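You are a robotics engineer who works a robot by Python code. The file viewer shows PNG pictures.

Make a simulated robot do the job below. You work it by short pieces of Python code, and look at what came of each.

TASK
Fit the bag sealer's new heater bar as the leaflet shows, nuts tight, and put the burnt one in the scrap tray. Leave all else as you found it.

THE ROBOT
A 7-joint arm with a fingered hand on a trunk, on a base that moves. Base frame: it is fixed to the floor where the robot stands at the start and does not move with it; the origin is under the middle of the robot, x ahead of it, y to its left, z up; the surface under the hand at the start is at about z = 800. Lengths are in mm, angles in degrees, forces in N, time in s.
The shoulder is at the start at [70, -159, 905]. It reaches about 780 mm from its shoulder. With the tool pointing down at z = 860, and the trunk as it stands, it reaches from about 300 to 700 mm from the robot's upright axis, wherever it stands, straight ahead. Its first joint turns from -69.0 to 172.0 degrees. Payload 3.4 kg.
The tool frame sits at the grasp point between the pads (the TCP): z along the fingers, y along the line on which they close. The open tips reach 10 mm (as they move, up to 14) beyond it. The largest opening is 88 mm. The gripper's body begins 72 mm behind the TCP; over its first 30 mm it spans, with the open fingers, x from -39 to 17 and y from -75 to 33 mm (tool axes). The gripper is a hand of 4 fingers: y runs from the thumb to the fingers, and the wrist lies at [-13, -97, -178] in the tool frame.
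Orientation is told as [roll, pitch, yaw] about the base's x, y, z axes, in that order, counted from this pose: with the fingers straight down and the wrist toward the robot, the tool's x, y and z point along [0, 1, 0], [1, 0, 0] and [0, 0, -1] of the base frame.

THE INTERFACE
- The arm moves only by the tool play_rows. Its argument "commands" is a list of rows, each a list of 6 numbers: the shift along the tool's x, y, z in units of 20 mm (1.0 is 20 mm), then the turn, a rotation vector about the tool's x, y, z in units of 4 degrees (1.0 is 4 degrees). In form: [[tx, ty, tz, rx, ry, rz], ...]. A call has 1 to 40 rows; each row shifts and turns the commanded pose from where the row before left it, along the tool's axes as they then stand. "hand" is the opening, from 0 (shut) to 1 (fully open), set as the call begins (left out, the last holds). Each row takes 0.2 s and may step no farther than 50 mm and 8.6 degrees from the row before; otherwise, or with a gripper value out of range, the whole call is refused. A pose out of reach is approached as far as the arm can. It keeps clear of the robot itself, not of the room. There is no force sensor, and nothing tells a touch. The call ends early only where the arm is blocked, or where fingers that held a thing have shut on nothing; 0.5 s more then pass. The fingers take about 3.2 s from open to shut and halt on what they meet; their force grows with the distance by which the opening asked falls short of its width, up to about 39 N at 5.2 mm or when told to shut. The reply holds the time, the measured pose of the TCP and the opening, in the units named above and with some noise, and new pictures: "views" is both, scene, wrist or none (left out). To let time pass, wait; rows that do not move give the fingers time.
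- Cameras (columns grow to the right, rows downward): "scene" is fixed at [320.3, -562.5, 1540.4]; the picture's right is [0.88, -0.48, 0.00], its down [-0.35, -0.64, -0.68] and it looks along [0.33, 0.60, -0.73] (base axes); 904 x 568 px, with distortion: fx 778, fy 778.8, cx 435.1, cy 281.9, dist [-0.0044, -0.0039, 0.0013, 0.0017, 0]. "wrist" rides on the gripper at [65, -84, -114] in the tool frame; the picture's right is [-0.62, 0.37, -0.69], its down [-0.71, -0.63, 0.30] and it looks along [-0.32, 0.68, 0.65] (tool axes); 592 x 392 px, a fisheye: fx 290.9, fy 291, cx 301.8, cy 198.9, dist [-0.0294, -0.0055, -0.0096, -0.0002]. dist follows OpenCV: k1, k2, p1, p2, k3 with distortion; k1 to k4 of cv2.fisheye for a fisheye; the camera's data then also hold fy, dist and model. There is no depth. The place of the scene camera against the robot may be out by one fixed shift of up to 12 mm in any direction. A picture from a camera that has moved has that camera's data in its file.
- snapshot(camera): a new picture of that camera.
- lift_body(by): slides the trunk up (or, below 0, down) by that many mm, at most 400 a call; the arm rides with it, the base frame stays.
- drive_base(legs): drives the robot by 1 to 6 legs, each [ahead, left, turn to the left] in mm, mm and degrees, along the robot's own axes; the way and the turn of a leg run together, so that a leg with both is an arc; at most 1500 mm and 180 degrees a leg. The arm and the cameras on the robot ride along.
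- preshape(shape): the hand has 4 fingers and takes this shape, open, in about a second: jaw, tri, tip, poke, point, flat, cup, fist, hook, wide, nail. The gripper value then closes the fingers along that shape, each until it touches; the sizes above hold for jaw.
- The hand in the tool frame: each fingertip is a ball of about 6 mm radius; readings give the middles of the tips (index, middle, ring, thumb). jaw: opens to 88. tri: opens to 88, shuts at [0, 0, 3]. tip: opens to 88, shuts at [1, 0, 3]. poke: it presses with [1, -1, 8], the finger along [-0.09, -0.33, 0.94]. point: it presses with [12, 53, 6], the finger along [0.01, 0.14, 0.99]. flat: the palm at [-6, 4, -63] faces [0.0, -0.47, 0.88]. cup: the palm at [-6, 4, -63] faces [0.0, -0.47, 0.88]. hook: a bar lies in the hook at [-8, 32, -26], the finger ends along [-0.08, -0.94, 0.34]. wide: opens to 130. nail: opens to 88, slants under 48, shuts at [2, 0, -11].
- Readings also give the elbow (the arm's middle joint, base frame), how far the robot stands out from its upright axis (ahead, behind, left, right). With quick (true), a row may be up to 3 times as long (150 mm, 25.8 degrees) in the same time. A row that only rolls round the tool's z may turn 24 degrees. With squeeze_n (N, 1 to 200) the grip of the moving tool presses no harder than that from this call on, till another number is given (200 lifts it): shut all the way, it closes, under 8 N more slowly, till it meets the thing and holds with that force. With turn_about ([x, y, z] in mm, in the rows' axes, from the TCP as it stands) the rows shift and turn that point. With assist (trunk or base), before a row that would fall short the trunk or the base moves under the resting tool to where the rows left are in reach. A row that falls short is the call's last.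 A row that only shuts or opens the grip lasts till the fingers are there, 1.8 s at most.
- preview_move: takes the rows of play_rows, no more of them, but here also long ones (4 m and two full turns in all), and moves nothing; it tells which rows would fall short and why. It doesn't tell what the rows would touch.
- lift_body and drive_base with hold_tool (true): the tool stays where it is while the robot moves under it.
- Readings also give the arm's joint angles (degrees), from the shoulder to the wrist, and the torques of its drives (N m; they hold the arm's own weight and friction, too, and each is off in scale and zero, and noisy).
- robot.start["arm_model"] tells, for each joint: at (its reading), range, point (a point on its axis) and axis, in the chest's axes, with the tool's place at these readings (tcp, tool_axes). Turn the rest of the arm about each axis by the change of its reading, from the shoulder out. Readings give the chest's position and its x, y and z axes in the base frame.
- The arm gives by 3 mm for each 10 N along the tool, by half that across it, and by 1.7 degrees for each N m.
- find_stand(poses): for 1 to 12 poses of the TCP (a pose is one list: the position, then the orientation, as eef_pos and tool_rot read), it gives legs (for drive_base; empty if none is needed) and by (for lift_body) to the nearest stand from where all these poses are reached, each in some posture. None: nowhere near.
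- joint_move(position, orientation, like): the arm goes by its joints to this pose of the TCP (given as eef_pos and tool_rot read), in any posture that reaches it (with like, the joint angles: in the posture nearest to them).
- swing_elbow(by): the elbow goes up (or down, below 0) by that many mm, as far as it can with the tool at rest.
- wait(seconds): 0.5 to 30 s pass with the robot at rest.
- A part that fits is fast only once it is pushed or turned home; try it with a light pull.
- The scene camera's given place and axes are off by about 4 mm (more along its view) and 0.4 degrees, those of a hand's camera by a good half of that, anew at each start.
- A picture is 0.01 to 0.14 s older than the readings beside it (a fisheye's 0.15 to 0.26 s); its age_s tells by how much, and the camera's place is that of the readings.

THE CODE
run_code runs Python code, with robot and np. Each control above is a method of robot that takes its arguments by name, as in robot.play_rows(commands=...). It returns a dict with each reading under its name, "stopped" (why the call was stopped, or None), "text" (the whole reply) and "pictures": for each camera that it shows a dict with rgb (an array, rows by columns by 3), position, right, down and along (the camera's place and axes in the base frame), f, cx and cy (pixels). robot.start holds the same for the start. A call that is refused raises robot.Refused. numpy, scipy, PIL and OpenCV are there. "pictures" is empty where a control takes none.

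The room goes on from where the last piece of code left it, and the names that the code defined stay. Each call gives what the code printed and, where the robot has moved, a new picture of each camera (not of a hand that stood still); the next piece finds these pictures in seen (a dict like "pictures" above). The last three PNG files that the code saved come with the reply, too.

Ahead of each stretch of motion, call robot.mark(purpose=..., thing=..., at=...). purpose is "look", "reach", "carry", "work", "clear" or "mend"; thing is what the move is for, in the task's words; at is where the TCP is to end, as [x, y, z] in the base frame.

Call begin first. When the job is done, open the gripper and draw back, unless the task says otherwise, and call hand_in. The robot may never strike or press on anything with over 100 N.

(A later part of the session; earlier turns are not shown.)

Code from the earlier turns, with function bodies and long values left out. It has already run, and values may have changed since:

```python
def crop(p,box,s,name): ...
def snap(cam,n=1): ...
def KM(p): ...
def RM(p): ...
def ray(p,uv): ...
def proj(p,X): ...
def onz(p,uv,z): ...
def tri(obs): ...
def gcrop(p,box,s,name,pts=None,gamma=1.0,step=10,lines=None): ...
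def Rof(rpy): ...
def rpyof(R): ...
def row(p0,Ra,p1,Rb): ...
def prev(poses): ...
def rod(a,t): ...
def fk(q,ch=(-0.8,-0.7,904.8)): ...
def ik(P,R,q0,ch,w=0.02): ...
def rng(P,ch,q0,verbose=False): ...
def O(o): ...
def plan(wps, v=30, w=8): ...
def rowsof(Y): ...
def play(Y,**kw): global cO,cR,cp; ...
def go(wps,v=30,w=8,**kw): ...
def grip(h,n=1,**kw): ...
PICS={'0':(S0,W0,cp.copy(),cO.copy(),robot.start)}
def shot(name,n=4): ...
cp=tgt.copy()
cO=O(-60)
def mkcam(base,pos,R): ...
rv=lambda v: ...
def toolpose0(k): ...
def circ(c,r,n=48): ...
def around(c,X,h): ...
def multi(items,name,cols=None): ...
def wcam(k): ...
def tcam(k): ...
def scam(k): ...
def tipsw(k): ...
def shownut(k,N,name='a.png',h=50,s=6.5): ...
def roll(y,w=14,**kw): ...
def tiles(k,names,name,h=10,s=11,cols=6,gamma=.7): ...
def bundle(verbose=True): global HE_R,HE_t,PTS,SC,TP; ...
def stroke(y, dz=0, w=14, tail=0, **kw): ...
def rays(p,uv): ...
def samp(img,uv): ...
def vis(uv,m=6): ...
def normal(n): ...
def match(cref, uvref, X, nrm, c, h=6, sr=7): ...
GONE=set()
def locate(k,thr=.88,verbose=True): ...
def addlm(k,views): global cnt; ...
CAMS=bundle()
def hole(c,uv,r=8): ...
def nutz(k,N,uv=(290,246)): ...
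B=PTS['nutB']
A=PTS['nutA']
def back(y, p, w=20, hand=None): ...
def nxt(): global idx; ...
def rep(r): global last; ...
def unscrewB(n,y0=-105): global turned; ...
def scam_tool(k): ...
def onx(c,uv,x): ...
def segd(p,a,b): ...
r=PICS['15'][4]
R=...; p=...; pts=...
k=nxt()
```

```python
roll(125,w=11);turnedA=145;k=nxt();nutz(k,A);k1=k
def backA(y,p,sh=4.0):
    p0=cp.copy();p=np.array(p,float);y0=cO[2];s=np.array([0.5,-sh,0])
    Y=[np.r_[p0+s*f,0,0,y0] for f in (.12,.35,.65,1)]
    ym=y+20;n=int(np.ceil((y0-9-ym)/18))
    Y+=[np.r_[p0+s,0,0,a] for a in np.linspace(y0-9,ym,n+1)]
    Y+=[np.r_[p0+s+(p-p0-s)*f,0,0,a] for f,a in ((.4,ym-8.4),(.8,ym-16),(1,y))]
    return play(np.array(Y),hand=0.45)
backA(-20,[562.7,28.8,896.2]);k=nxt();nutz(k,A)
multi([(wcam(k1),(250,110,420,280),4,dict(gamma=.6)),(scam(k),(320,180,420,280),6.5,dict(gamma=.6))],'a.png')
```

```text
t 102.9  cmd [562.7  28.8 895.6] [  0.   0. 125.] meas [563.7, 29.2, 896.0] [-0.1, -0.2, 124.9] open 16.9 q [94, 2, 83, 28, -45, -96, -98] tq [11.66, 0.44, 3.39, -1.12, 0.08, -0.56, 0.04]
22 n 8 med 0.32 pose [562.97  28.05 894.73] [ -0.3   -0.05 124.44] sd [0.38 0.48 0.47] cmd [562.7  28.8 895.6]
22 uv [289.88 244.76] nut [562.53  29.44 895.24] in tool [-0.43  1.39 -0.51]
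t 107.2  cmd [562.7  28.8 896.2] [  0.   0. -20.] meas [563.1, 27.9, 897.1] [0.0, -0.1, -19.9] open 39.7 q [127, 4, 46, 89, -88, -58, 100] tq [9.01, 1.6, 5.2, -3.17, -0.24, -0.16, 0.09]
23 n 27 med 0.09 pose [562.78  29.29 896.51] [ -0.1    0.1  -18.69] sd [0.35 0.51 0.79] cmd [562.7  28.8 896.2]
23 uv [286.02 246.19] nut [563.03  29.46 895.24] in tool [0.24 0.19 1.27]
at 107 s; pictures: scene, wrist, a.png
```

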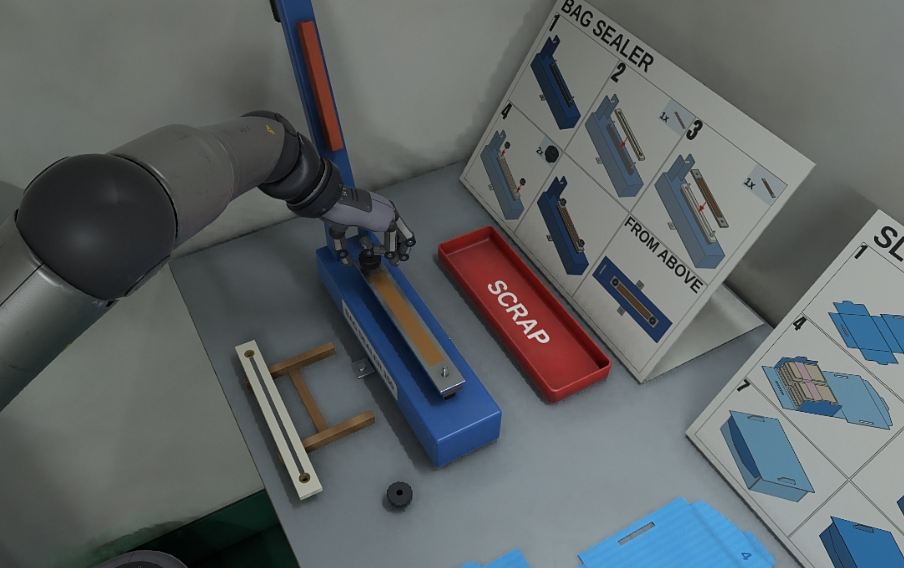

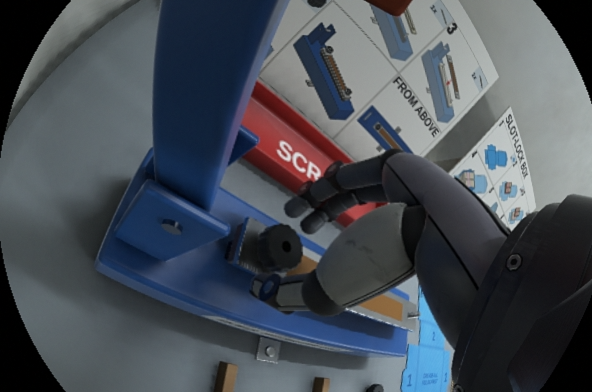

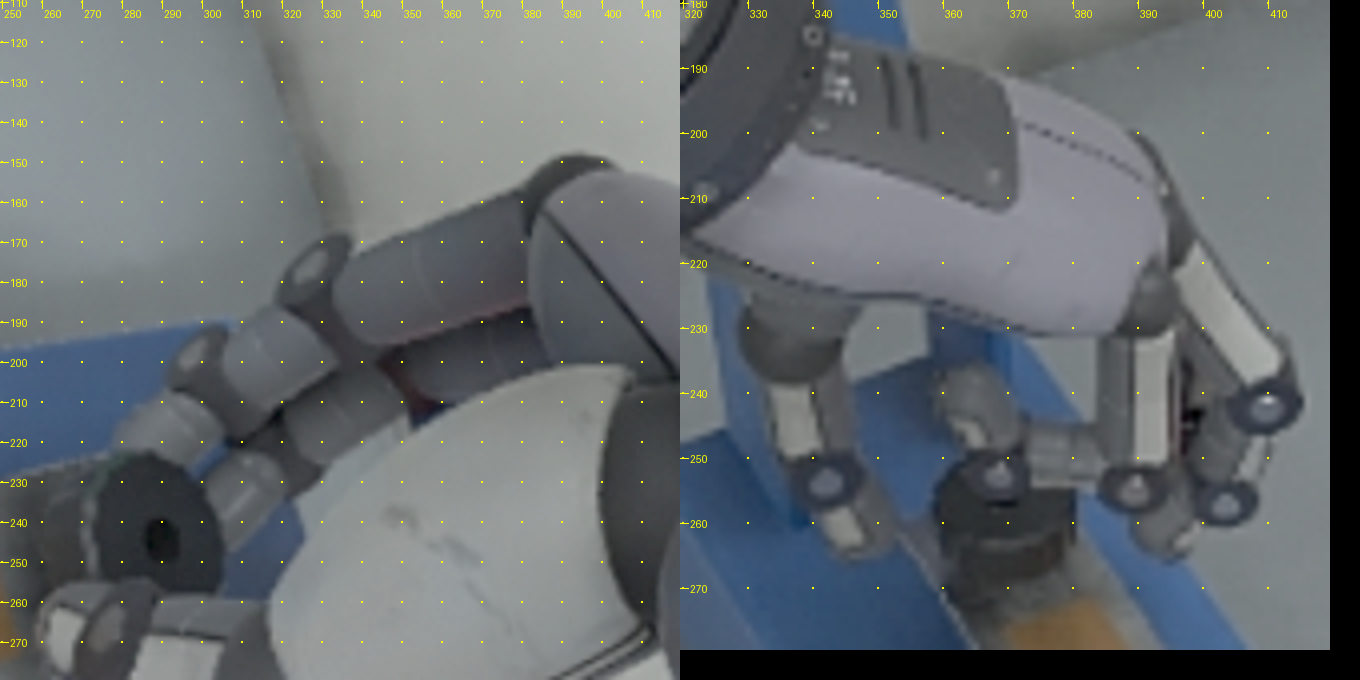

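```python
def unscrewA(n,first_back=True):
    global turnedA
    for i in range(n):
        if i or first_back:
            r=backA(-20,[562.7,29.0,895.7+turnedA/360])
            if r['stopped']: break
        grip(0,squeeze_n=15)
        turnedA+=145
        r=stroke(125,3.0) if turnedA>1400 else roll(125)
        k=nxt();X=nutz(k,A);print('turned',turnedA,'expected',894.8+turnedA/360)
        if r['stopped'] or abs(X[2]-894.8-turnedA/360)>1.0 or r['opening']<12: break
unscrewA(4,False)
```

```text
t 109.0  cmd [562.7  28.8 896.2] [  0.   0. -20.] meas [563.0, 28.4, 896.8] [0.0, 0.1, -19.9] open 17.9 q [127, 4, 46, 89, -88, -58, 100] tq [9.29, 2.36, 4.71, -2.71, -0.3, -0.2, 0.01]
t 112.0  cmd [562.7  28.8 896.2] [  0.   0. 125.] meas [562.5, 28.8, 896.1] [-0.1, -0.4, 124.9] open 18.1 q [94, 2, 84, 27, -46, -96, -98] tq [10.26, 1.31, 2.95, -1.39, -0.23, -0.56, 0.08]
24 n 8 med 0.26 pose [562.15  27.85 896.39] [ -0.19  -0.02 124.8 ] sd [0.37 0.49 0.47] cmd [562.7  28.8 896.2]
24 uv [288.98 246.42] nut [562.45  29.44 895.63] in tool [-1.15  1.14  0.76]
turned 290 expected 895.6055555555555
t 116.7  cmd [562.7  29.  896.5] [  0.   0. -20.] meas [563.0, 29.1, 896.3] [0.2, 0.0, -20.0] open 38.7 q [128, 3, 44, 89, -87, -56, 100] tq [8.86, 1.71, 4.41, -2.84, -0.37, 0.0, 0.07]
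t 118.5  cmd [562.7  29.  896.5] [  0.   0. -20.] meas [563.2, 29.3, 896.1] [0.3, 0.0, -20.0] open 17.6 q [128, 3, 44, 89, -87, -56, 100] tq [9.64, 2.05, 4.84, -3.17, -0.38, -0.07, 0.06]
t 121.4  cmd [562.7  29.  896.5] [  0.   0. 125.] meas [561.9, 28.8, 896.6] [-0.1, -0.2, 124.7] open 16.4 q [94, 2, 82, 27, -45, -96, -98] tq [11.77, 1.2, 3.57, -1.74, -0.2, 0.03, -0.05]
25 n 8 med 0.34 pose [562.51  27.67 896.36] [ -0.34  -0.04 124.09] sd [0.38 0.49 0.47] cmd [562.7   29.   896.51]
25 uv [289.76 245.48] nut [562.46  29.45 896.21] in tool [-0.95  1.5   0.16]
turned 435 expected 896.0083333333333
t 125.7  cmd [562.7  29.  896.9] [  0.   0. -20.] meas [561.5, 27.9, 897.3] [0.0, 0.1, -20.0] open 39.9 q [129, 2, 44, 89, -86, -56, 100] tq [9.05, 1.83, 4.28, -3.21, -0.24, -0.12, 0.09]
t 128.3  cmd [562.7  29.  896.9] [  0.   0. -20.] meas [561.7, 28.0, 897.3] [-0.1, 0.1, -19.9] open 18.7 q [129, 2, 44, 89, -86, -56, 100] tq [9.17, 1.04, 6.3, -2.77, -0.11, 0.24, 0.05]
t 131.2  cmd [562.7  29.  896.9] [  0.   0. 125.] meas [564.6, 31.7, 897.4] [-0.1, -0.2, 124.9] open 17.1 q [94, 2, 83, 26, -45, -96, -98] tq [10.89, 1.65, 2.64, -1.23, -0.14, -1.01, 0.12]
26 n 7 med 0.2 pose [563.58  29.53 896.64] [ -0.19  -0.14 123.55] sd [0.37 0.48 0.46] cmd [562.7   29.   896.91]
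26 uv [286.99 244.72] nut [562.66  29.44 896.57] in tool [0.82 0.44 0.07]
turned 580 expected 896.411111111111
t 135.5  cmd [562.7  29.  897.3] [  0.   0. -20.] meas [560.7, 29.4, 897.8] [-0.1, -0.1, -20.1] open 39.8 q [130, 1, 43, 89, -84, -55, 100] tq [8.97, 2.1, 4.26, -3.12, -0.23, -0.12, 0.08]
t 137.3  cmd [562.7  29.  897.3] [  0.   0. -20.] meas [562.5, 28.6, 898.0] [-0.1, 0.0, -20.1] open 21.6 q [130, 1, 43, 89, -84, -55, 100] tq [9.45, 2.1, 5.11, -3.11, -0.26, 0.02, 0.09]
t 140.2  cmd [562.7  29.  897.3] [  0.   0. 125.] meas [562.9, 30.9, 897.5] [0.0, -0.2, 125.0] open 19.7 q [94, 2, 83, 27, -45, -96, -98] tq [11.18, -1.12, 3.72, -0.47, 0.41, -0.65, 0.1]
27 n 8 med 0.29 pose [562.67  28.63 896.7 ] [ -0.07  -0.3  123.78] sd [0.37 0.49 0.46] cmd [562.7   29.   897.31]
27 uv [288.9  245.56] nut [562.5   29.44 896.9 ] in tool [-0.31  0.77 -0.2 ]
turned 725 expected 896.8138888888889
at 140 s; pictures: scene, wrist
```

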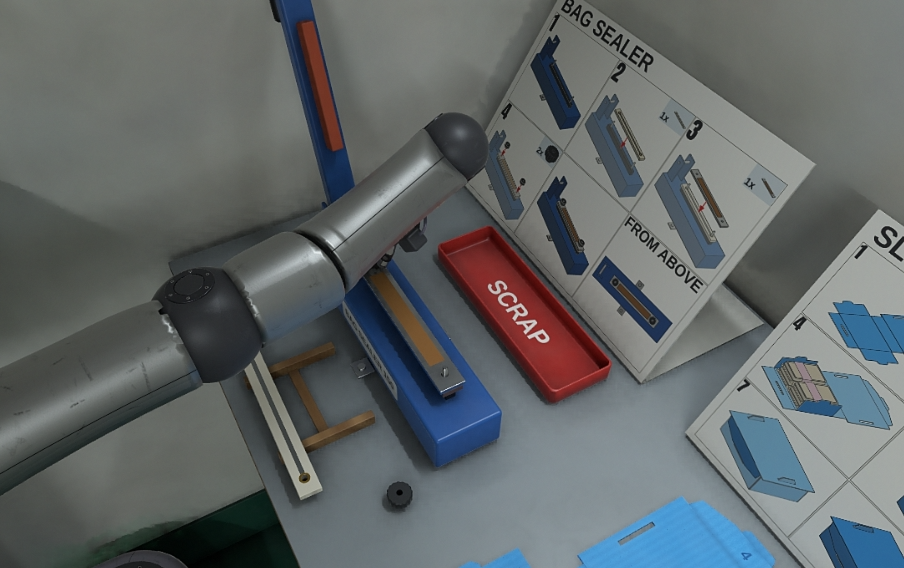

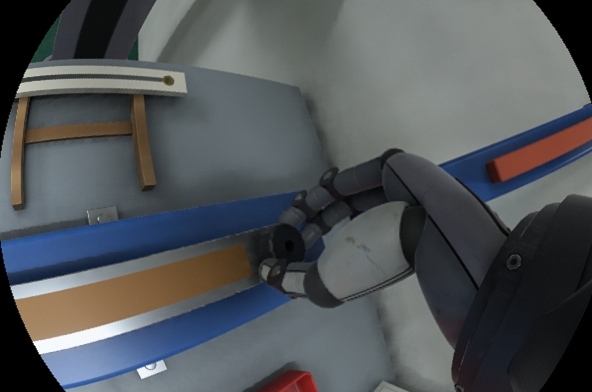

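```python
unscrewA(6)
```

```text
t 144.4  cmd [562.7  29.  897.7] [  0.   0. -20.] meas [562.3, 29.0, 898.8] [0.1, 0.1, -20.0] open 39.7 q [130, 1, 42, 89, -84, -54, 100] tq [9.62, 2.07, 4.29, -3.21, -0.25, -0.14, 0.1]
t 146.2  cmd [562.7  29.  897.7] [  0.   0. -20.] meas [562.2, 29.1, 898.8] [0.2, 0.1, -20.0] open 19.8 q [130, 1, 42, 89, -84, -54, 100] tq [9.29, 2.99, 4.23, -3.48, -0.28, -0.14, 0.04]
t 149.2  cmd [562.7  29.  897.7] [  0.   0. 125.] meas [564.3, 29.7, 898.0] [0.1, -0.1, 125.2] open 19.6 q [94, 1, 82, 25, -45, -97, -99] tq [11.2, -0.43, 3.65, -0.9, 0.36, -0.3, 0.07]
28 n 8 med 0.39 pose [563.09  28.38 897.24] [  0.02  -0.09 124.84] sd [0.39 0.48 0.46] cmd [562.7   29.   897.71]
28 uv [288.88 244.73] nut [562.48  29.43 897.36] in tool [-0.1   1.22 -0.11]
turned 870 expected 897.2166666666666
t 153.5  cmd [562.7  29.  898.1] [  0.   0. -20.] meas [562.0, 30.1, 898.9] [0.3, 0.0, -20.1] open 40.1 q [130, 0, 41, 89, -83, -54, 100] tq [8.83, 2.43, 3.77, -3.43, -0.24, -0.13, 0.08]
t 155.5  cmd [562.7  29.  898.1] [  0.   0. -20.] meas [561.8, 29.8, 898.6] [0.3, 0.1, -20.1] open 19.2 q [130, 0, 41, 89, -83, -54, 100] tq [9.35, 2.5, 4.26, -3.39, -0.25, -0.03, 0.07]
t 158.8  cmd [562.7  29.  898.1] [  0.   0. 125.] meas [563.1, 29.0, 897.8] [-0.1, -0.2, 125.0] open 19.2 q [94, 2, 82, 27, -44, -96, -98] tq [11.93, -0.35, 4.76, -0.63, 0.47, 0.03, 0.04]
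29 n 7 med 0.25 pose [562.29  27.75 897.99] [  0.03  -0.01 124.95] sd [0.39 0.48 0.46] cmd [562.7   29.   898.12]
29 uv [289.87 246.14] nut [562.57  29.44 897.86] in tool [-1.2   1.22  0.13]
turned 1015 expected 897.6194444444444
t 163.0  cmd [562.7  29.  898.5] [  0.   0. -20.] meas [561.9, 31.1, 897.9] [0.3, 0.0, -20.1] open 39.2 q [131, 0, 40, 89, -82, -53, 100] tq [8.77, 2.28, 4.09, -3.35, -0.26, -0.09, 0.09]
t 164.8  cmd [562.7  29.  898.5] [  0.   0. -20.] meas [562.1, 31.1, 897.5] [0.3, 0.2, -20.1] open 19.2 q [131, 0, 40, 89, -82, -53, 100] tq [9.29, 3.05, 4.22, -3.26, -0.28, -0.05, 0.02]
t 167.7  cmd [562.7  29.  898.5] [  0.   0. 125.] meas [562.6, 28.4, 899.1] [0.0, -0.5, 124.8] open 18.7 q [94, 2, 82, 27, -44, -96, -98] tq [11.46, -0.89, 4.01, -0.54, 0.38, -0.38, 0.02]
30 n 7 med 0.27 pose [562.44  27.71 898.25] [ -0.09  -0.43 123.75] sd [0.42 0.49 0.48] cmd [562.7   29.   898.52]
30 uv [289.82 245.92] nut [562.63  29.44 898.1 ] in tool [-1.12  1.33  0.17]
turned 1160 expected 898.0222222222221
t 172.3  cmd [562.7  29.  898.9] [  0.   0. -20.] meas [562.9, 28.7, 899.2] [0.1, 0.1, -20.0] open 39.9 q [132, -1, 40, 89, -81, -52, 99] tq [9.32, 2.42, 4.51, -3.33, -0.21, -0.16, 0.02]
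t 174.1  cmd [562.7  29.  898.9] [  0.   0. -20.] meas [562.2, 30.6, 898.5] [0.1, 0.2, -19.9] open 18.4 q [132, -1, 40, 88, -81, -52, 99] tq [9.3, 2.31, 3.74, -2.82, -0.22, -0.16, 0.02]
t 177.1  cmd [562.7  29.  898.9] [  0.   0. 125.] meas [562.8, 29.6, 899.9] [0.1, -0.3, 124.8] open 17.9 q [94, 2, 82, 26, -44, -96, -98] tq [11.99, 0.17, 3.61, -1.41, 0.1, -0.02, 0.07]
31 n 8 med 0.33 pose [562.3   28.26 898.78] [ -0.09  -0.33 124.59] sd [0.39 0.5  0.47] cmd [562.7   29.   898.92]
31 uv [289.02 246.54] nut [562.65  29.44 898.46] in tool [-0.96  0.76  0.33]
turned 1305 expected 898.425
t 181.4  cmd [562.7  29.  899.3] [  0.   0. -20.] meas [563.3, 30.0, 900.2] [0.0, 0.0, -20.0] open 40.1 q [132, -1, 40, 89, -80, -52, 99] tq [8.74, 2.2, 3.45, -3.33, -0.23, -0.13, 0.06]
t 183.7  cmd [562.7  29.  899.3] [  0.   0. -20.] meas [563.1, 30.0, 900.3] [0.0, 0.1, -19.8] open 18.8 q [132, -1, 40, 89, -80, -52, 99] tq [9.64, 4.0, 2.33, -3.15, -0.4, -0.29, 0.0]
t 186.8  cmd [562.7  29.  902.3] [  0.   0. 125.] meas [563.3, 28.6, 903.2] [0.2, -0.2, 125.0] open 18.1 q [94, 1, 82, 24, -45, -98, -99] tq [11.72, 0.93, 3.38, -1.26, 0.05, -0.01, -0.04]
32 n 8 med 0.33 pose [562.56  27.   901.69] [ -0.07  -0.13 124.35] sd [0.41 0.52 0.48] cmd [562.7   29.   902.33]
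32 uv [290.06 246.49] nut [563.09  29.42 900.85] in tool [-1.81  1.7   0.85]
turned 1450 expected 898.8277777777778
at 187 s; pictures: scene, wrist
```

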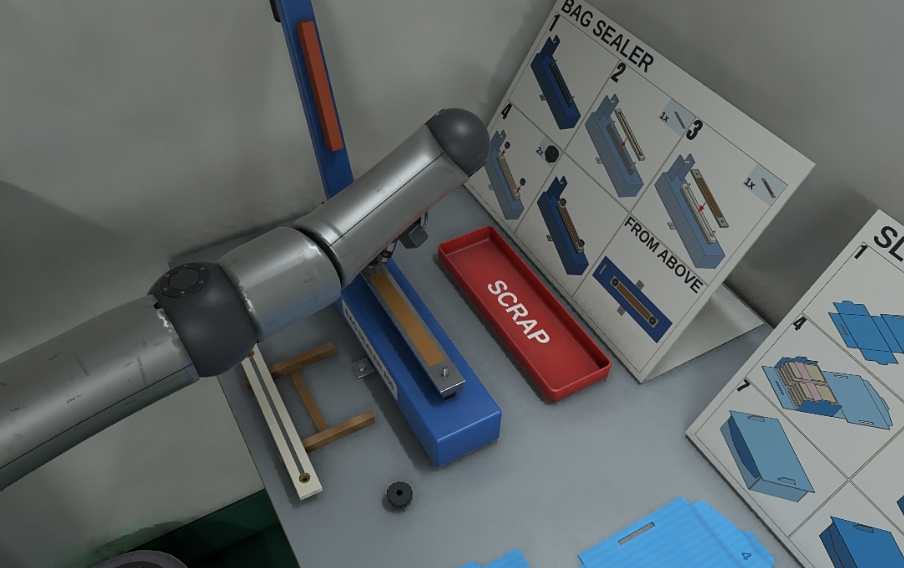

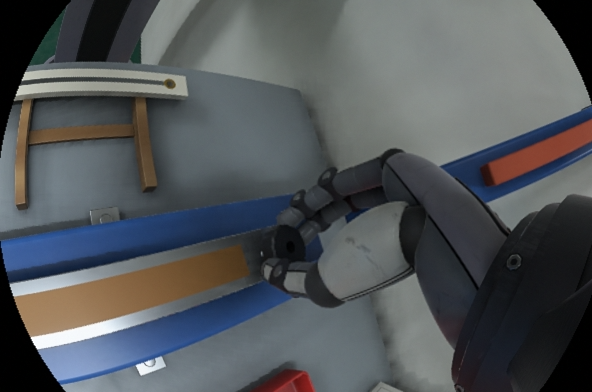

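```python
robot.mark(purpose='carry',thing='rear thumb nut',at=[455,90,815])
go([([562.7,29,921],122)],v=8);k=nxt();X=nutz(k,A)
assert X[2]>915
go([([510,35,922],85),([458,85,870],52),([455,90,835],50)],v=28)
go([([455,90,814.8],50)],v=7)
k=nxt();print(hole(tcam(k),(290,246)))
robot.mark(purpose='clear',thing='rear thumb nut',at=[455,90,860])
grip(0.45);k=nxt();kA=k;print(hole(tcam(k),(290,246)))
c=wcam('19');gcrop(c,(400,70,470,190),10,'a.png',gamma=.6)
c=wcam('17');gcrop(c,(200,230,270,300),14,'b.png',gamma=.6,lines=[proj(c,[[563-w,-168.6,z],[563+w,-168.6,z]]) for w,z in ((15,879),(15,874),(12,866),(6,852))])
```

```text
t 188.0  cmd [562.7  29.  921. ] [  0.   0. 122.] meas [563.8, 29.3, 922.6] [0.3, -0.1, 121.9] open 16.6 q [97, 3, 83, 28, -44, -96, -94] tq [11.77, 0.61, 4.38, -0.72, 0.4, -0.04, 0.07]
33 n 9 med 0.21 pose [563.81  27.37 919.58] [  0.33   0.05 122.28] sd [0.26 0.45 0.44] cmd [562.7  29.  921. ]
33 uv [289.76 248.6 ] nut [565.46  29.23 918.52] in tool [-2.39  0.7   1.05]
t 190.9  cmd [455.  90. 835.] [ 0.  0. 50.] meas [454.1, 89.1, 836.8] [0.0, -0.2, 50.1] open 16.6 q [121, 17, 49, 111, -107, -24, 57] tq [8.11, 1.3, 6.75, -1.5, -0.22, 0.11, 0.08]
t 192.9  cmd [455.   90.  814.8] [ 0.  0. 50.] meas [455.1, 90.0, 815.3] [0.0, -0.2, 50.1] open 16.6 q [117, 16, 49, 110, -113, -24, 61] tq [7.97, 0.1, 6.75, -1.74, -0.05, 0.06, 0.04]
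34 too few 2
[289.16 247.98]
t 194.5  cmd [455.   90.  814.8] [ 0.  0. 50.] meas [454.4, 90.2, 814.9] [0.0, -0.2, 50.1] open 39.1 q [117, 16, 49, 110, -114, -25, 61] tq [8.78, 0.68, 6.74, -1.82, -0.14, 0.16, 0.04]
35 too few 2
[290.62 247.41]
at 195 s; pictures: scene, wrist, a.png, b.png
```

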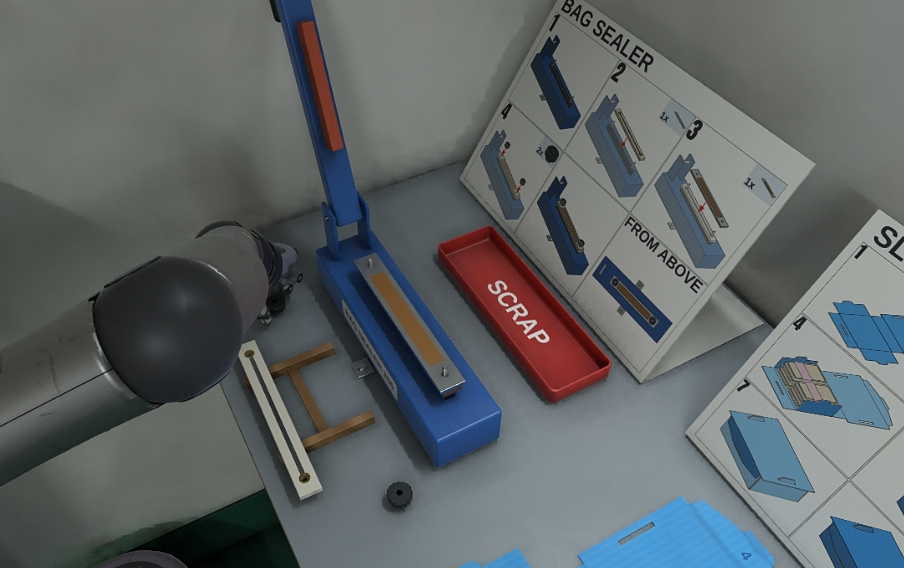

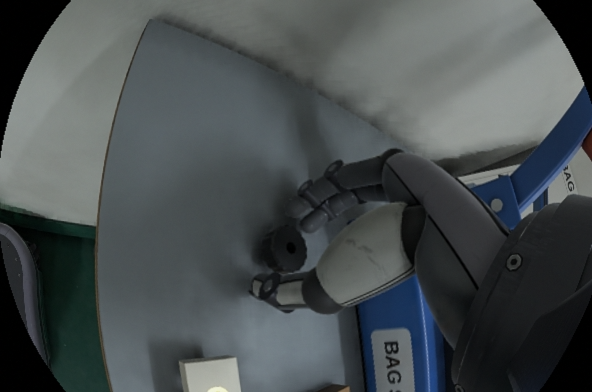

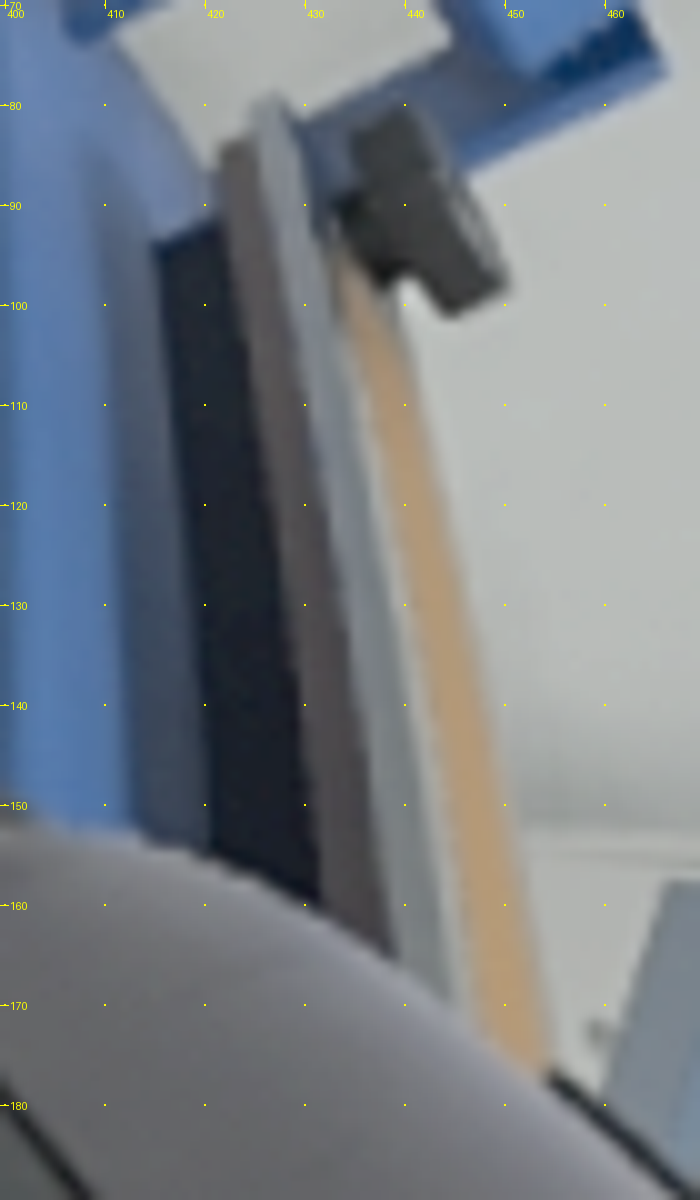

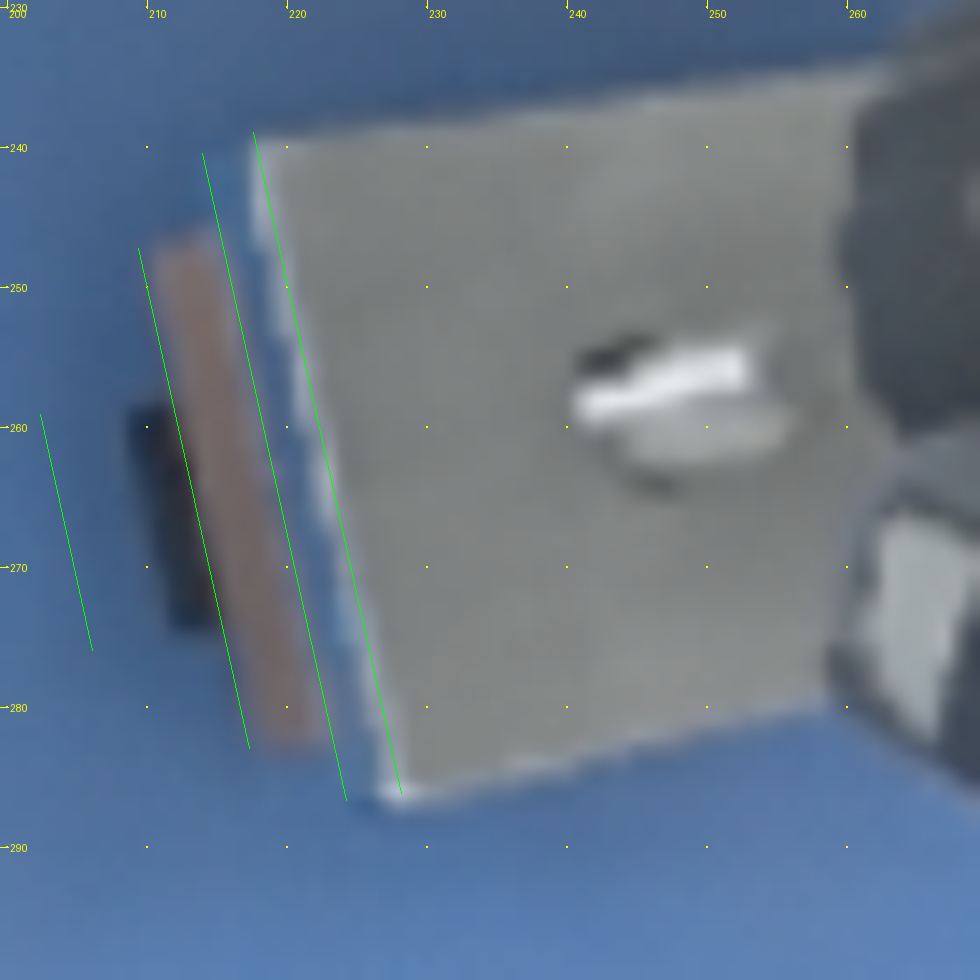

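```python
M=(A+B)/2;print(M)
robot.mark(purpose='reach',thing='cover strip',at=[562.9,-60.6,879])
go([([455,90,855],50),([490,5,920],20),([562.7,-60.8,912],0),([562.7,-60.8,878.8],0)],v=28,hand=0.54)
k=nxt();kc0=k
def rect(c,w,l,yaw=0,n=12,R=None):
    P=[]
    cs=[(-w/2,-l/2),(w/2,-l/2),(w/2,l/2),(-w/2,l/2),(-w/2,-l/2)]
    for a,b in zip(cs[:-1],cs[1:]):
        for t in np.linspace(0,1,n): P.append([a[0]+(b[0]-a[0])*t,a[1]+(b[1]-a[1])*t,0])
    return np.array(c)+np.array(P)@(rv([0,0,yaw]) if R is None else R).T
def showbar(k,c0,w,yaw=0,name='a.png',R=None):
    R=rv([0,0,yaw]) if R is None else R;c0=np.array(c0,float);its=[]
    for c,s in ((scam(k),4),(wcam(k),2.6)):
        L=[proj(c,rect(c0,w,216,R=R))]+[proj(c,circ(c0+R@[0,y,0],3.75)) for y in (-90,90)]
        lo=L[0].min(0).astype(int)-15;hi=L[0].max(0).astype(int)+15
        its.append((c,(*lo,*hi),900/(hi[1]-lo[1]),dict(gamma=.6,step=20,lines=L,pts=proj(c,tipsw(k)))))
    multi(its,name)
showbar(k,[M[0],M[1],879.1],30);print(tipsw(k))
```

```text
[562.86 -60.6  894.71]
t 197.8  cmd [562.7 -60.8 878.8] [0. 0. 0.] meas [560.8, -60.7, 878.9] [0.2, 0.1, -0.2] open 46.5 q [130, 23, 38, 102, -100, -40, 83] tq [9.12, -0.78, 6.09, -2.45, -0.22, 0.0, 0.05]
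36 n 34 med 0.07 pose [560.71 -60.16 878.57] [ 0.17  0.14 -0.29] sd [0.19 0.3  0.47] cmd [562.7 -60.8 878.8]
[[589.54 -52.7  875.23]
 [590.36 -68.31 876.28]
 [555.62 -81.48 925.52]
 [530.9  -59.6  874.85]]
at 198 s; pictures: scene, wrist, a.png
```

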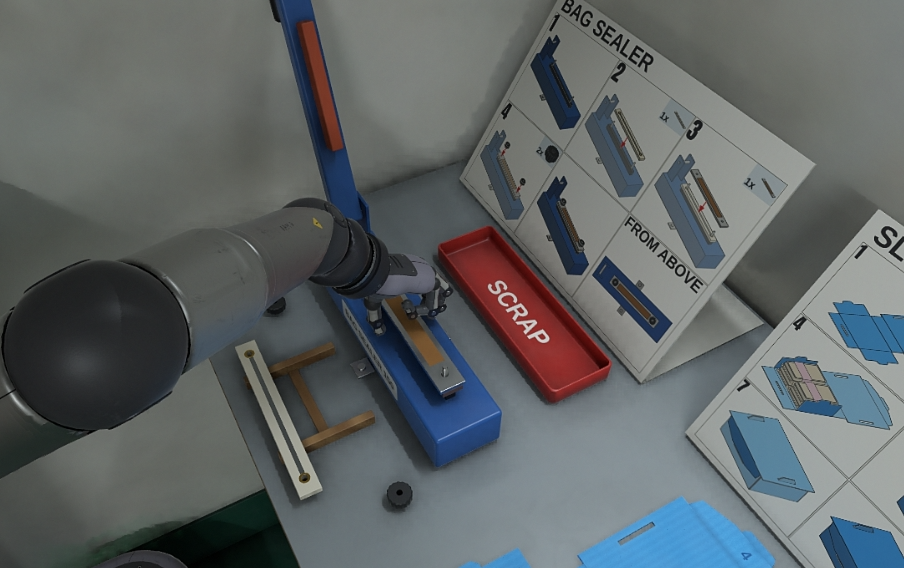

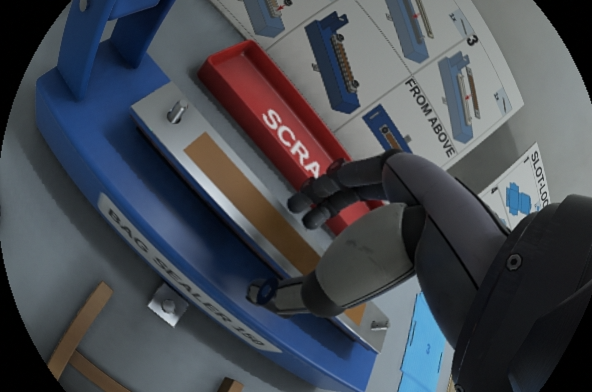

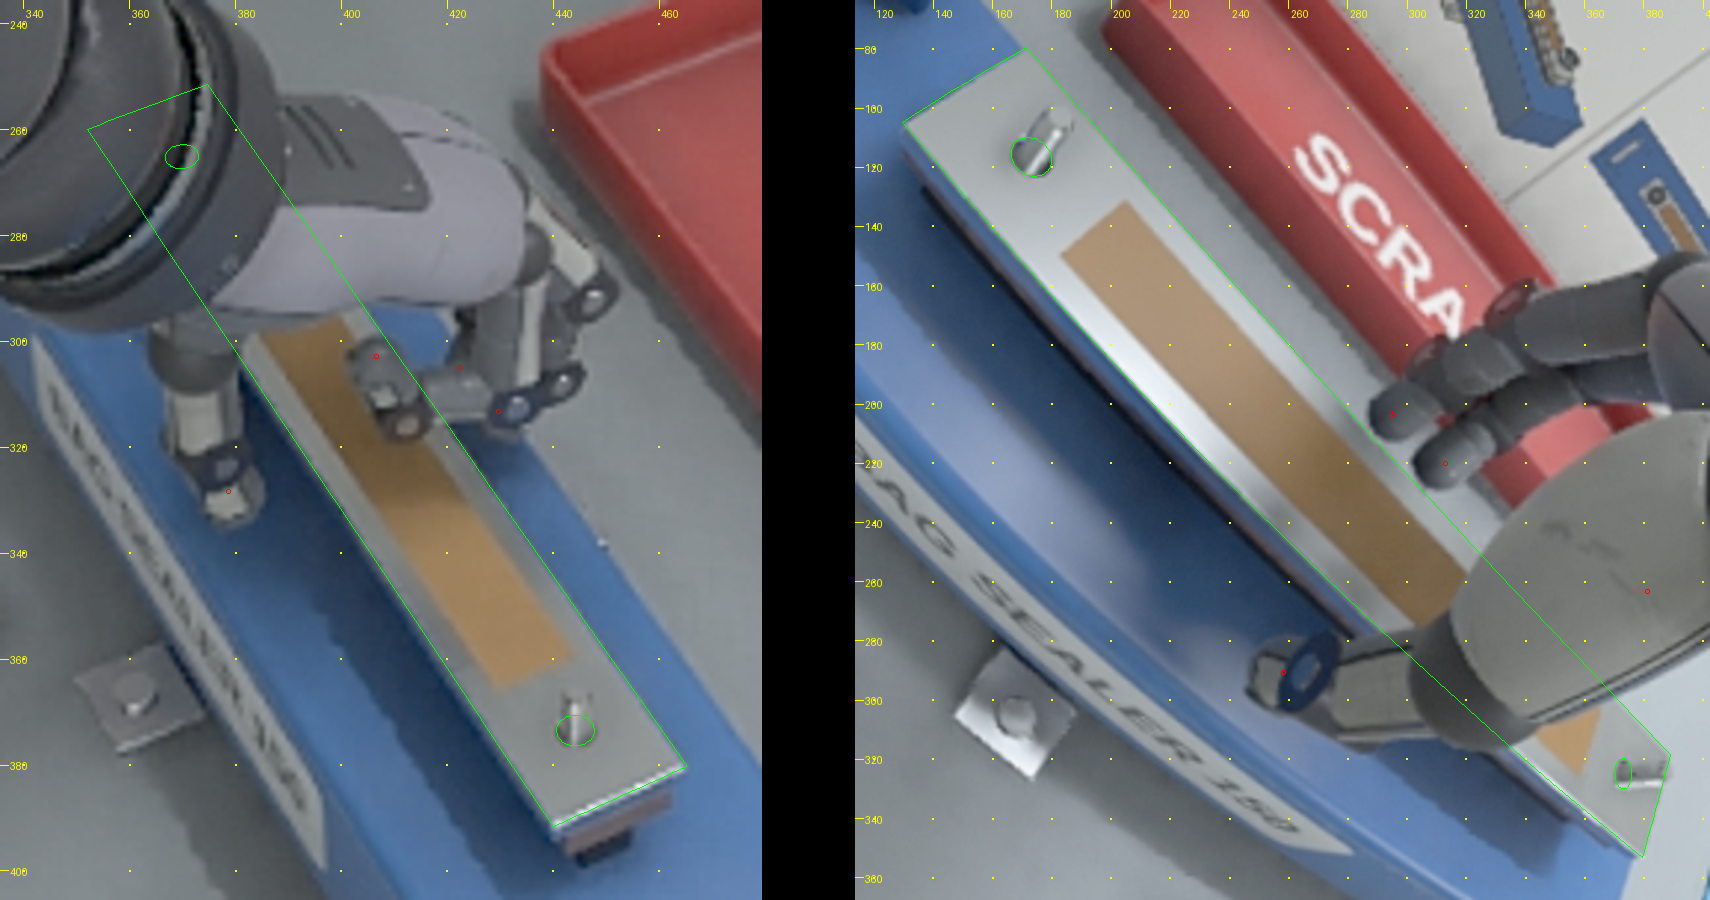

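```python
play(np.array([np.r_[564.8,-60.9,879.7,0,0,0]]*2),hand=0,squeeze_n=18)
print(last['fingertips'])
k=nxt();kc1=k;print(tipsw(k))
showbar(k,[M[0],M[1],879.1],30)
```

```text
t 198.8  cmd [564.8 -60.9 879.7] [0. 0. 0.] meas [564.1, -60.9, 880.9] [0.2, 0.1, -0.1] open 27.5 q [130, 23, 38, 102, -100, -40, 82] tq [8.92, -0.89, 6.05, -2.66, -0.15, 0.03, 0.04]
[[8.0, 18.6, 2.5], [-7.4, 20.4, 2.8], [-21.2, -5.1, -47.0], [-0.2, -20.5, 3.9]]
37 n 36 med 0.07 pose [562.8  -60.73 879.41] [ 0.21  0.03 -0.19] sd [0.13 0.13 0.35] cmd [564.8 -60.9 879.7]
[[581.42 -52.78 876.93]
 [583.17 -68.18 876.58]
 [557.66 -82.08 926.34]
 [542.3  -60.84 875.53]]
at 199 s; pictures: scene, wrist, a.png
```

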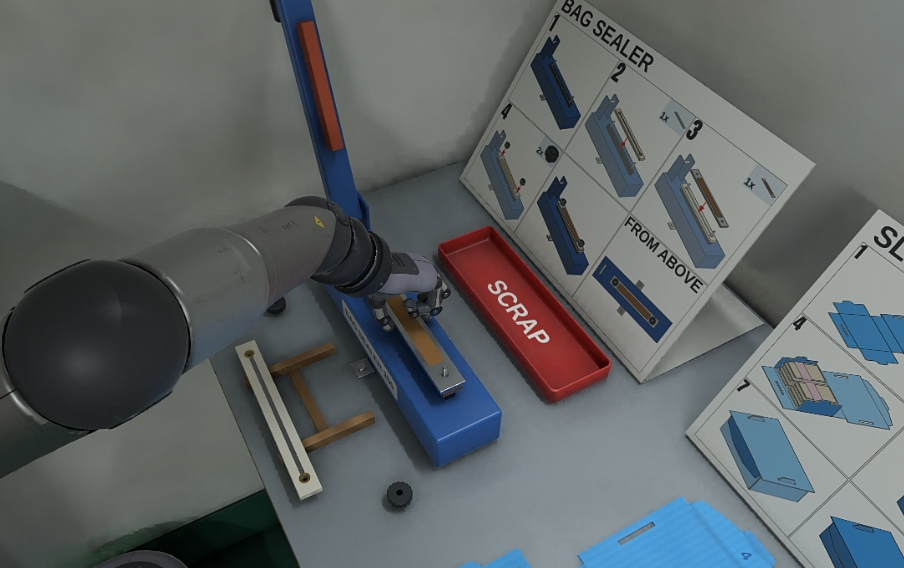

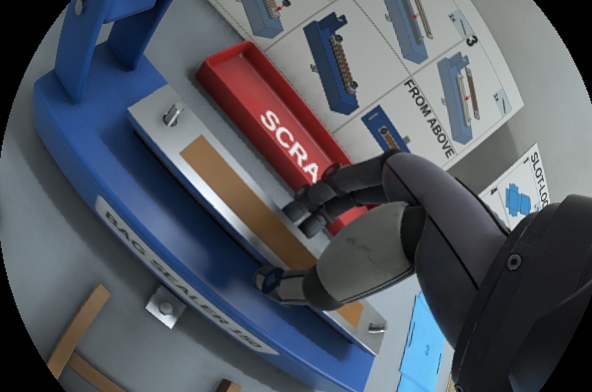

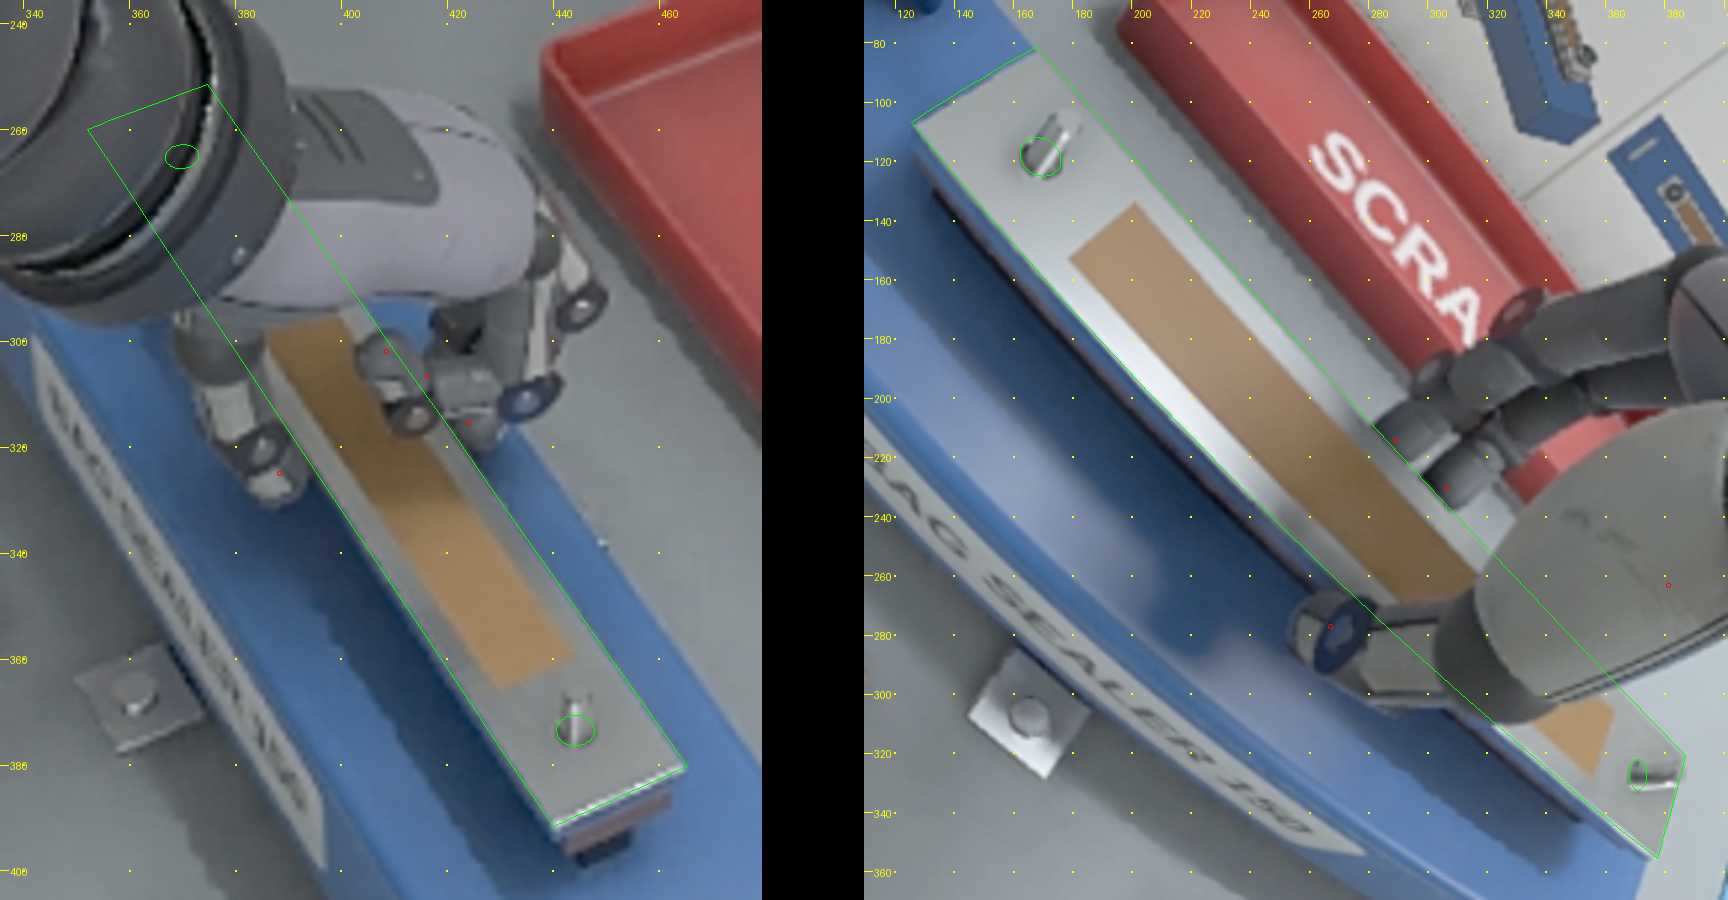

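```python
GONE|={'tape','cov'}
robot.mark(purpose='carry',thing='cover strip',at=[468,-61,816])
play(np.array([np.r_[564.4,-60.9,z,0,0,0] for z in (879.8,880,881,883,886,890,894,898,902,904)]))
print(last['fingertips'])
k=nxt();kc2=k
def carry(k0,k,c0,Rb=np.eye(3)):
    p0,Ra=TP[k0];p,R=TP[k] if k in TP else toolpose0(k);D=R@Ra.T;return p+D@(np.array(c0)-p0),D@Rb
cc,Rc=carry(kc1,k,[M[0],M[1],879.1]);print(cc)
showbar(k,cc,30,R=Rc)
```

```text
t 201.2  cmd [564.4 -60.9 904. ] [0. 0. 0.] meas [563.6, -61.3, 903.0] [0.2, 0.1, -0.1] open 22.5 q [133, 24, 39, 102, -95, -42, 78] tq [9.58, -0.24, 6.56, -2.85, -0.19, 0.05, 0.03]
[[7.5, 17.9, 3.7], [-8.2, 18.3, 3.2], [-21.1, -3.5, -55.1], [1.5, -19.5, 2.0]]
38 n 33 med 0.08 pose [563.31 -61.24 902.18] [ 0.24  0.06 -0.2 ] sd [0.17 0.19 0.43] cmd [564.4 -60.9 904. ]
[563.38 -61.12 901.87]
at 201 s; pictures: scene, wrist, a.png
```

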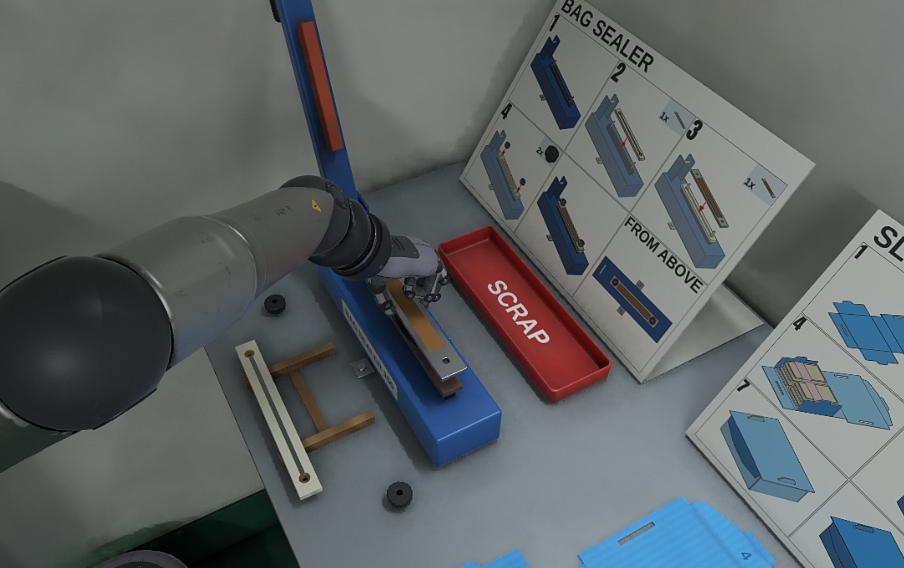

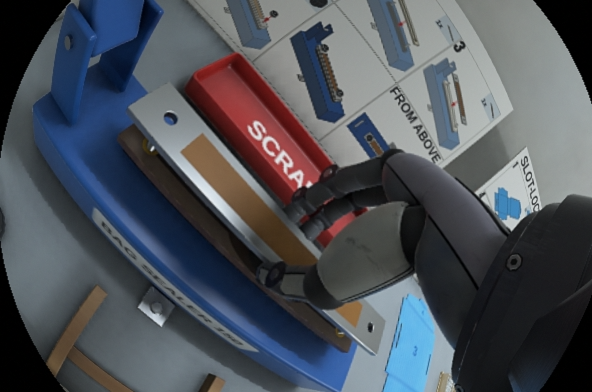

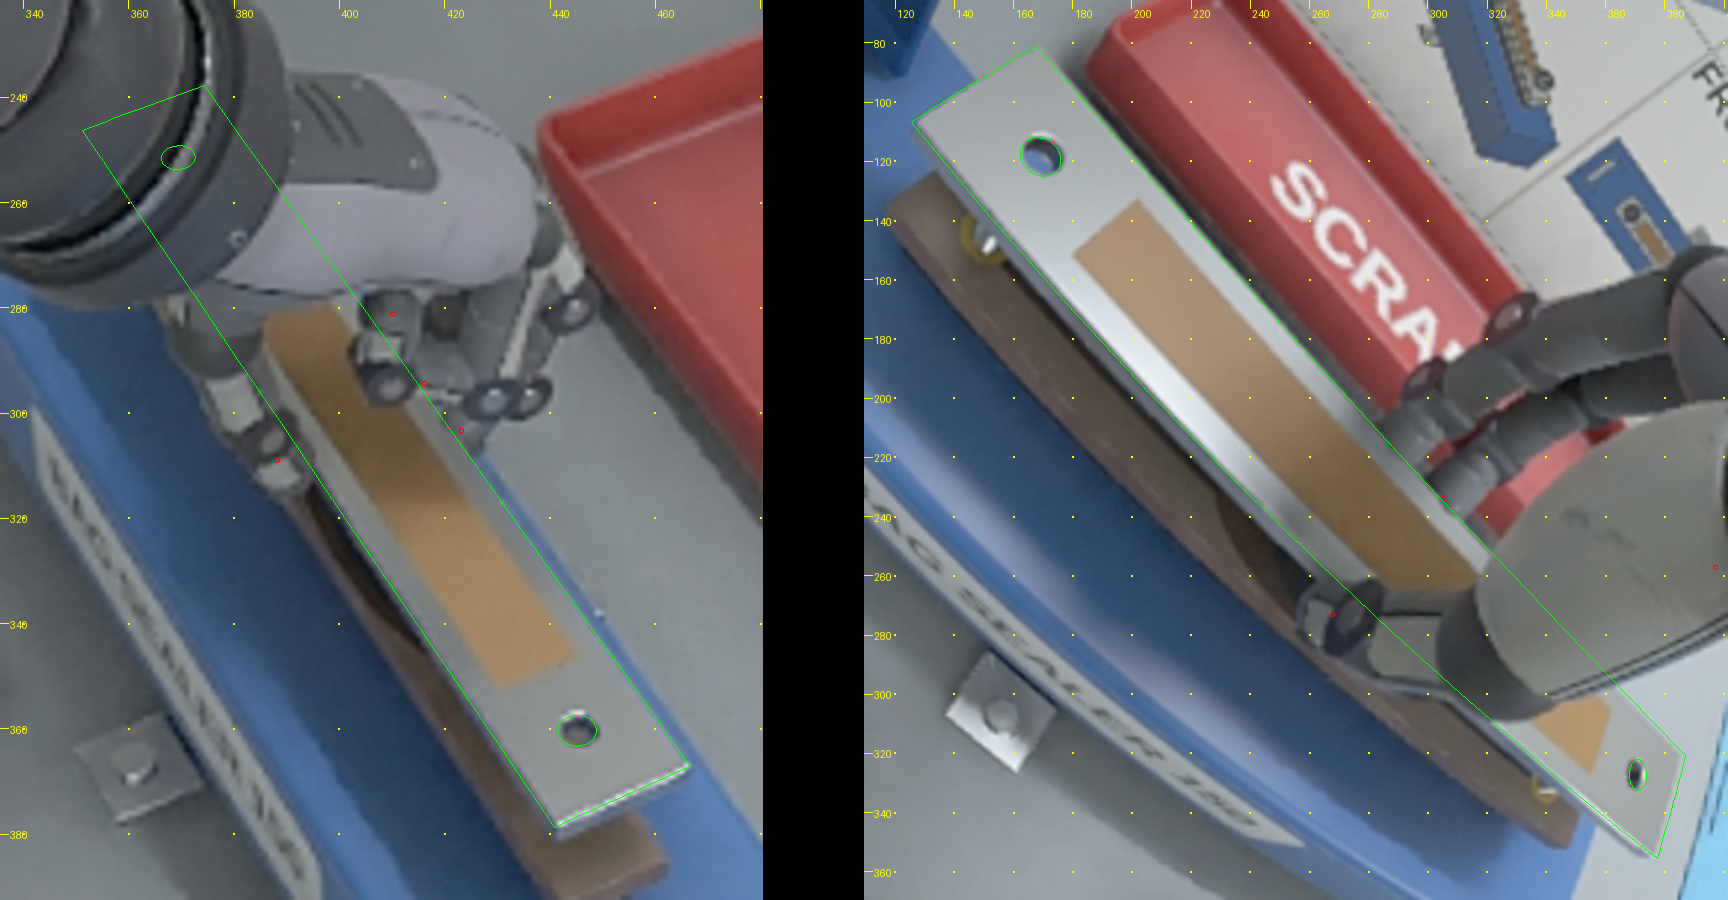

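```python
for z in (801,803,805,808,811): print(z,onz(SC,(302.7,402),z),onz(CAMS['1'],(96,268),z),onz(wcam('27'),(80,125),z), '|',onz(SC,(312.5,397.5),z),onz(wcam('27'),(80,138),z))
print('base side',onz(SC,(437.5,441.5),852),onz(SC,(316,251),852))
go([([535,-60.9,906],0),([475,-61,885],0),([463,-61,850],0),([463,-61,826],0)],v=22)
k=nxt();cc,Rc=carry(kc1,k,[M[0],M[1],879.1]);print(cc)
showbar(k,cc,30,R=Rc)
```

```text
801 [431.83 -58.83 801.  ] [431.54 -62.95 801.  ] [433.4  -57.54 801.  ] | [443.94 -58.45 801.  ] [444.96 -57.69 801.  ]
803 [431.52 -60.23 803.  ] [431.3  -62.97 803.  ] [434.6  -57.75 803.  ] | [443.6  -59.85 803.  ] [446.04 -57.9  803.  ]
805 [431.21 -61.62 805.  ] [431.07 -63.   805.  ] [435.79 -57.96 805.  ] | [443.25 -61.24 805.  ] [447.13 -58.1  805.  ]
808 [430.74 -63.71 808.  ] [430.73 -63.04 808.  ] [437.58 -58.28 808.  ] | [442.74 -63.33 808.  ] [448.76 -58.42 808.  ]
811 [430.28 -65.8  811.  ] [430.38 -63.07 811.  ] [439.38 -58.59 811.  ] | [442.23 -65.43 811.  ] [450.38 -58.73 811.  ]
base side [ 525.55 -204.08  852.  ] [524.3  108.75 852.  ]
t 203.4  cmd [463. -61. 826.] [0. 0. 0.] meas [463.6, -60.3, 825.9] [0.2, 0.1, -0.2] open 22.5 q [131, 26, 35, 126, -125, -47, 112] tq [7.79, -1.36, 5.77, -1.86, -0.34, -0.16, 0.08]
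39 n 23 med 0.08 pose [463.19 -58.79 826.1 ] [ 0.18  0.01 -0.19] sd [0.16 0.21 0.65] cmd [463. -61. 826.]
[463.25 -58.66 825.78]
at 203 s; pictures: scene, wrist, a.png
```

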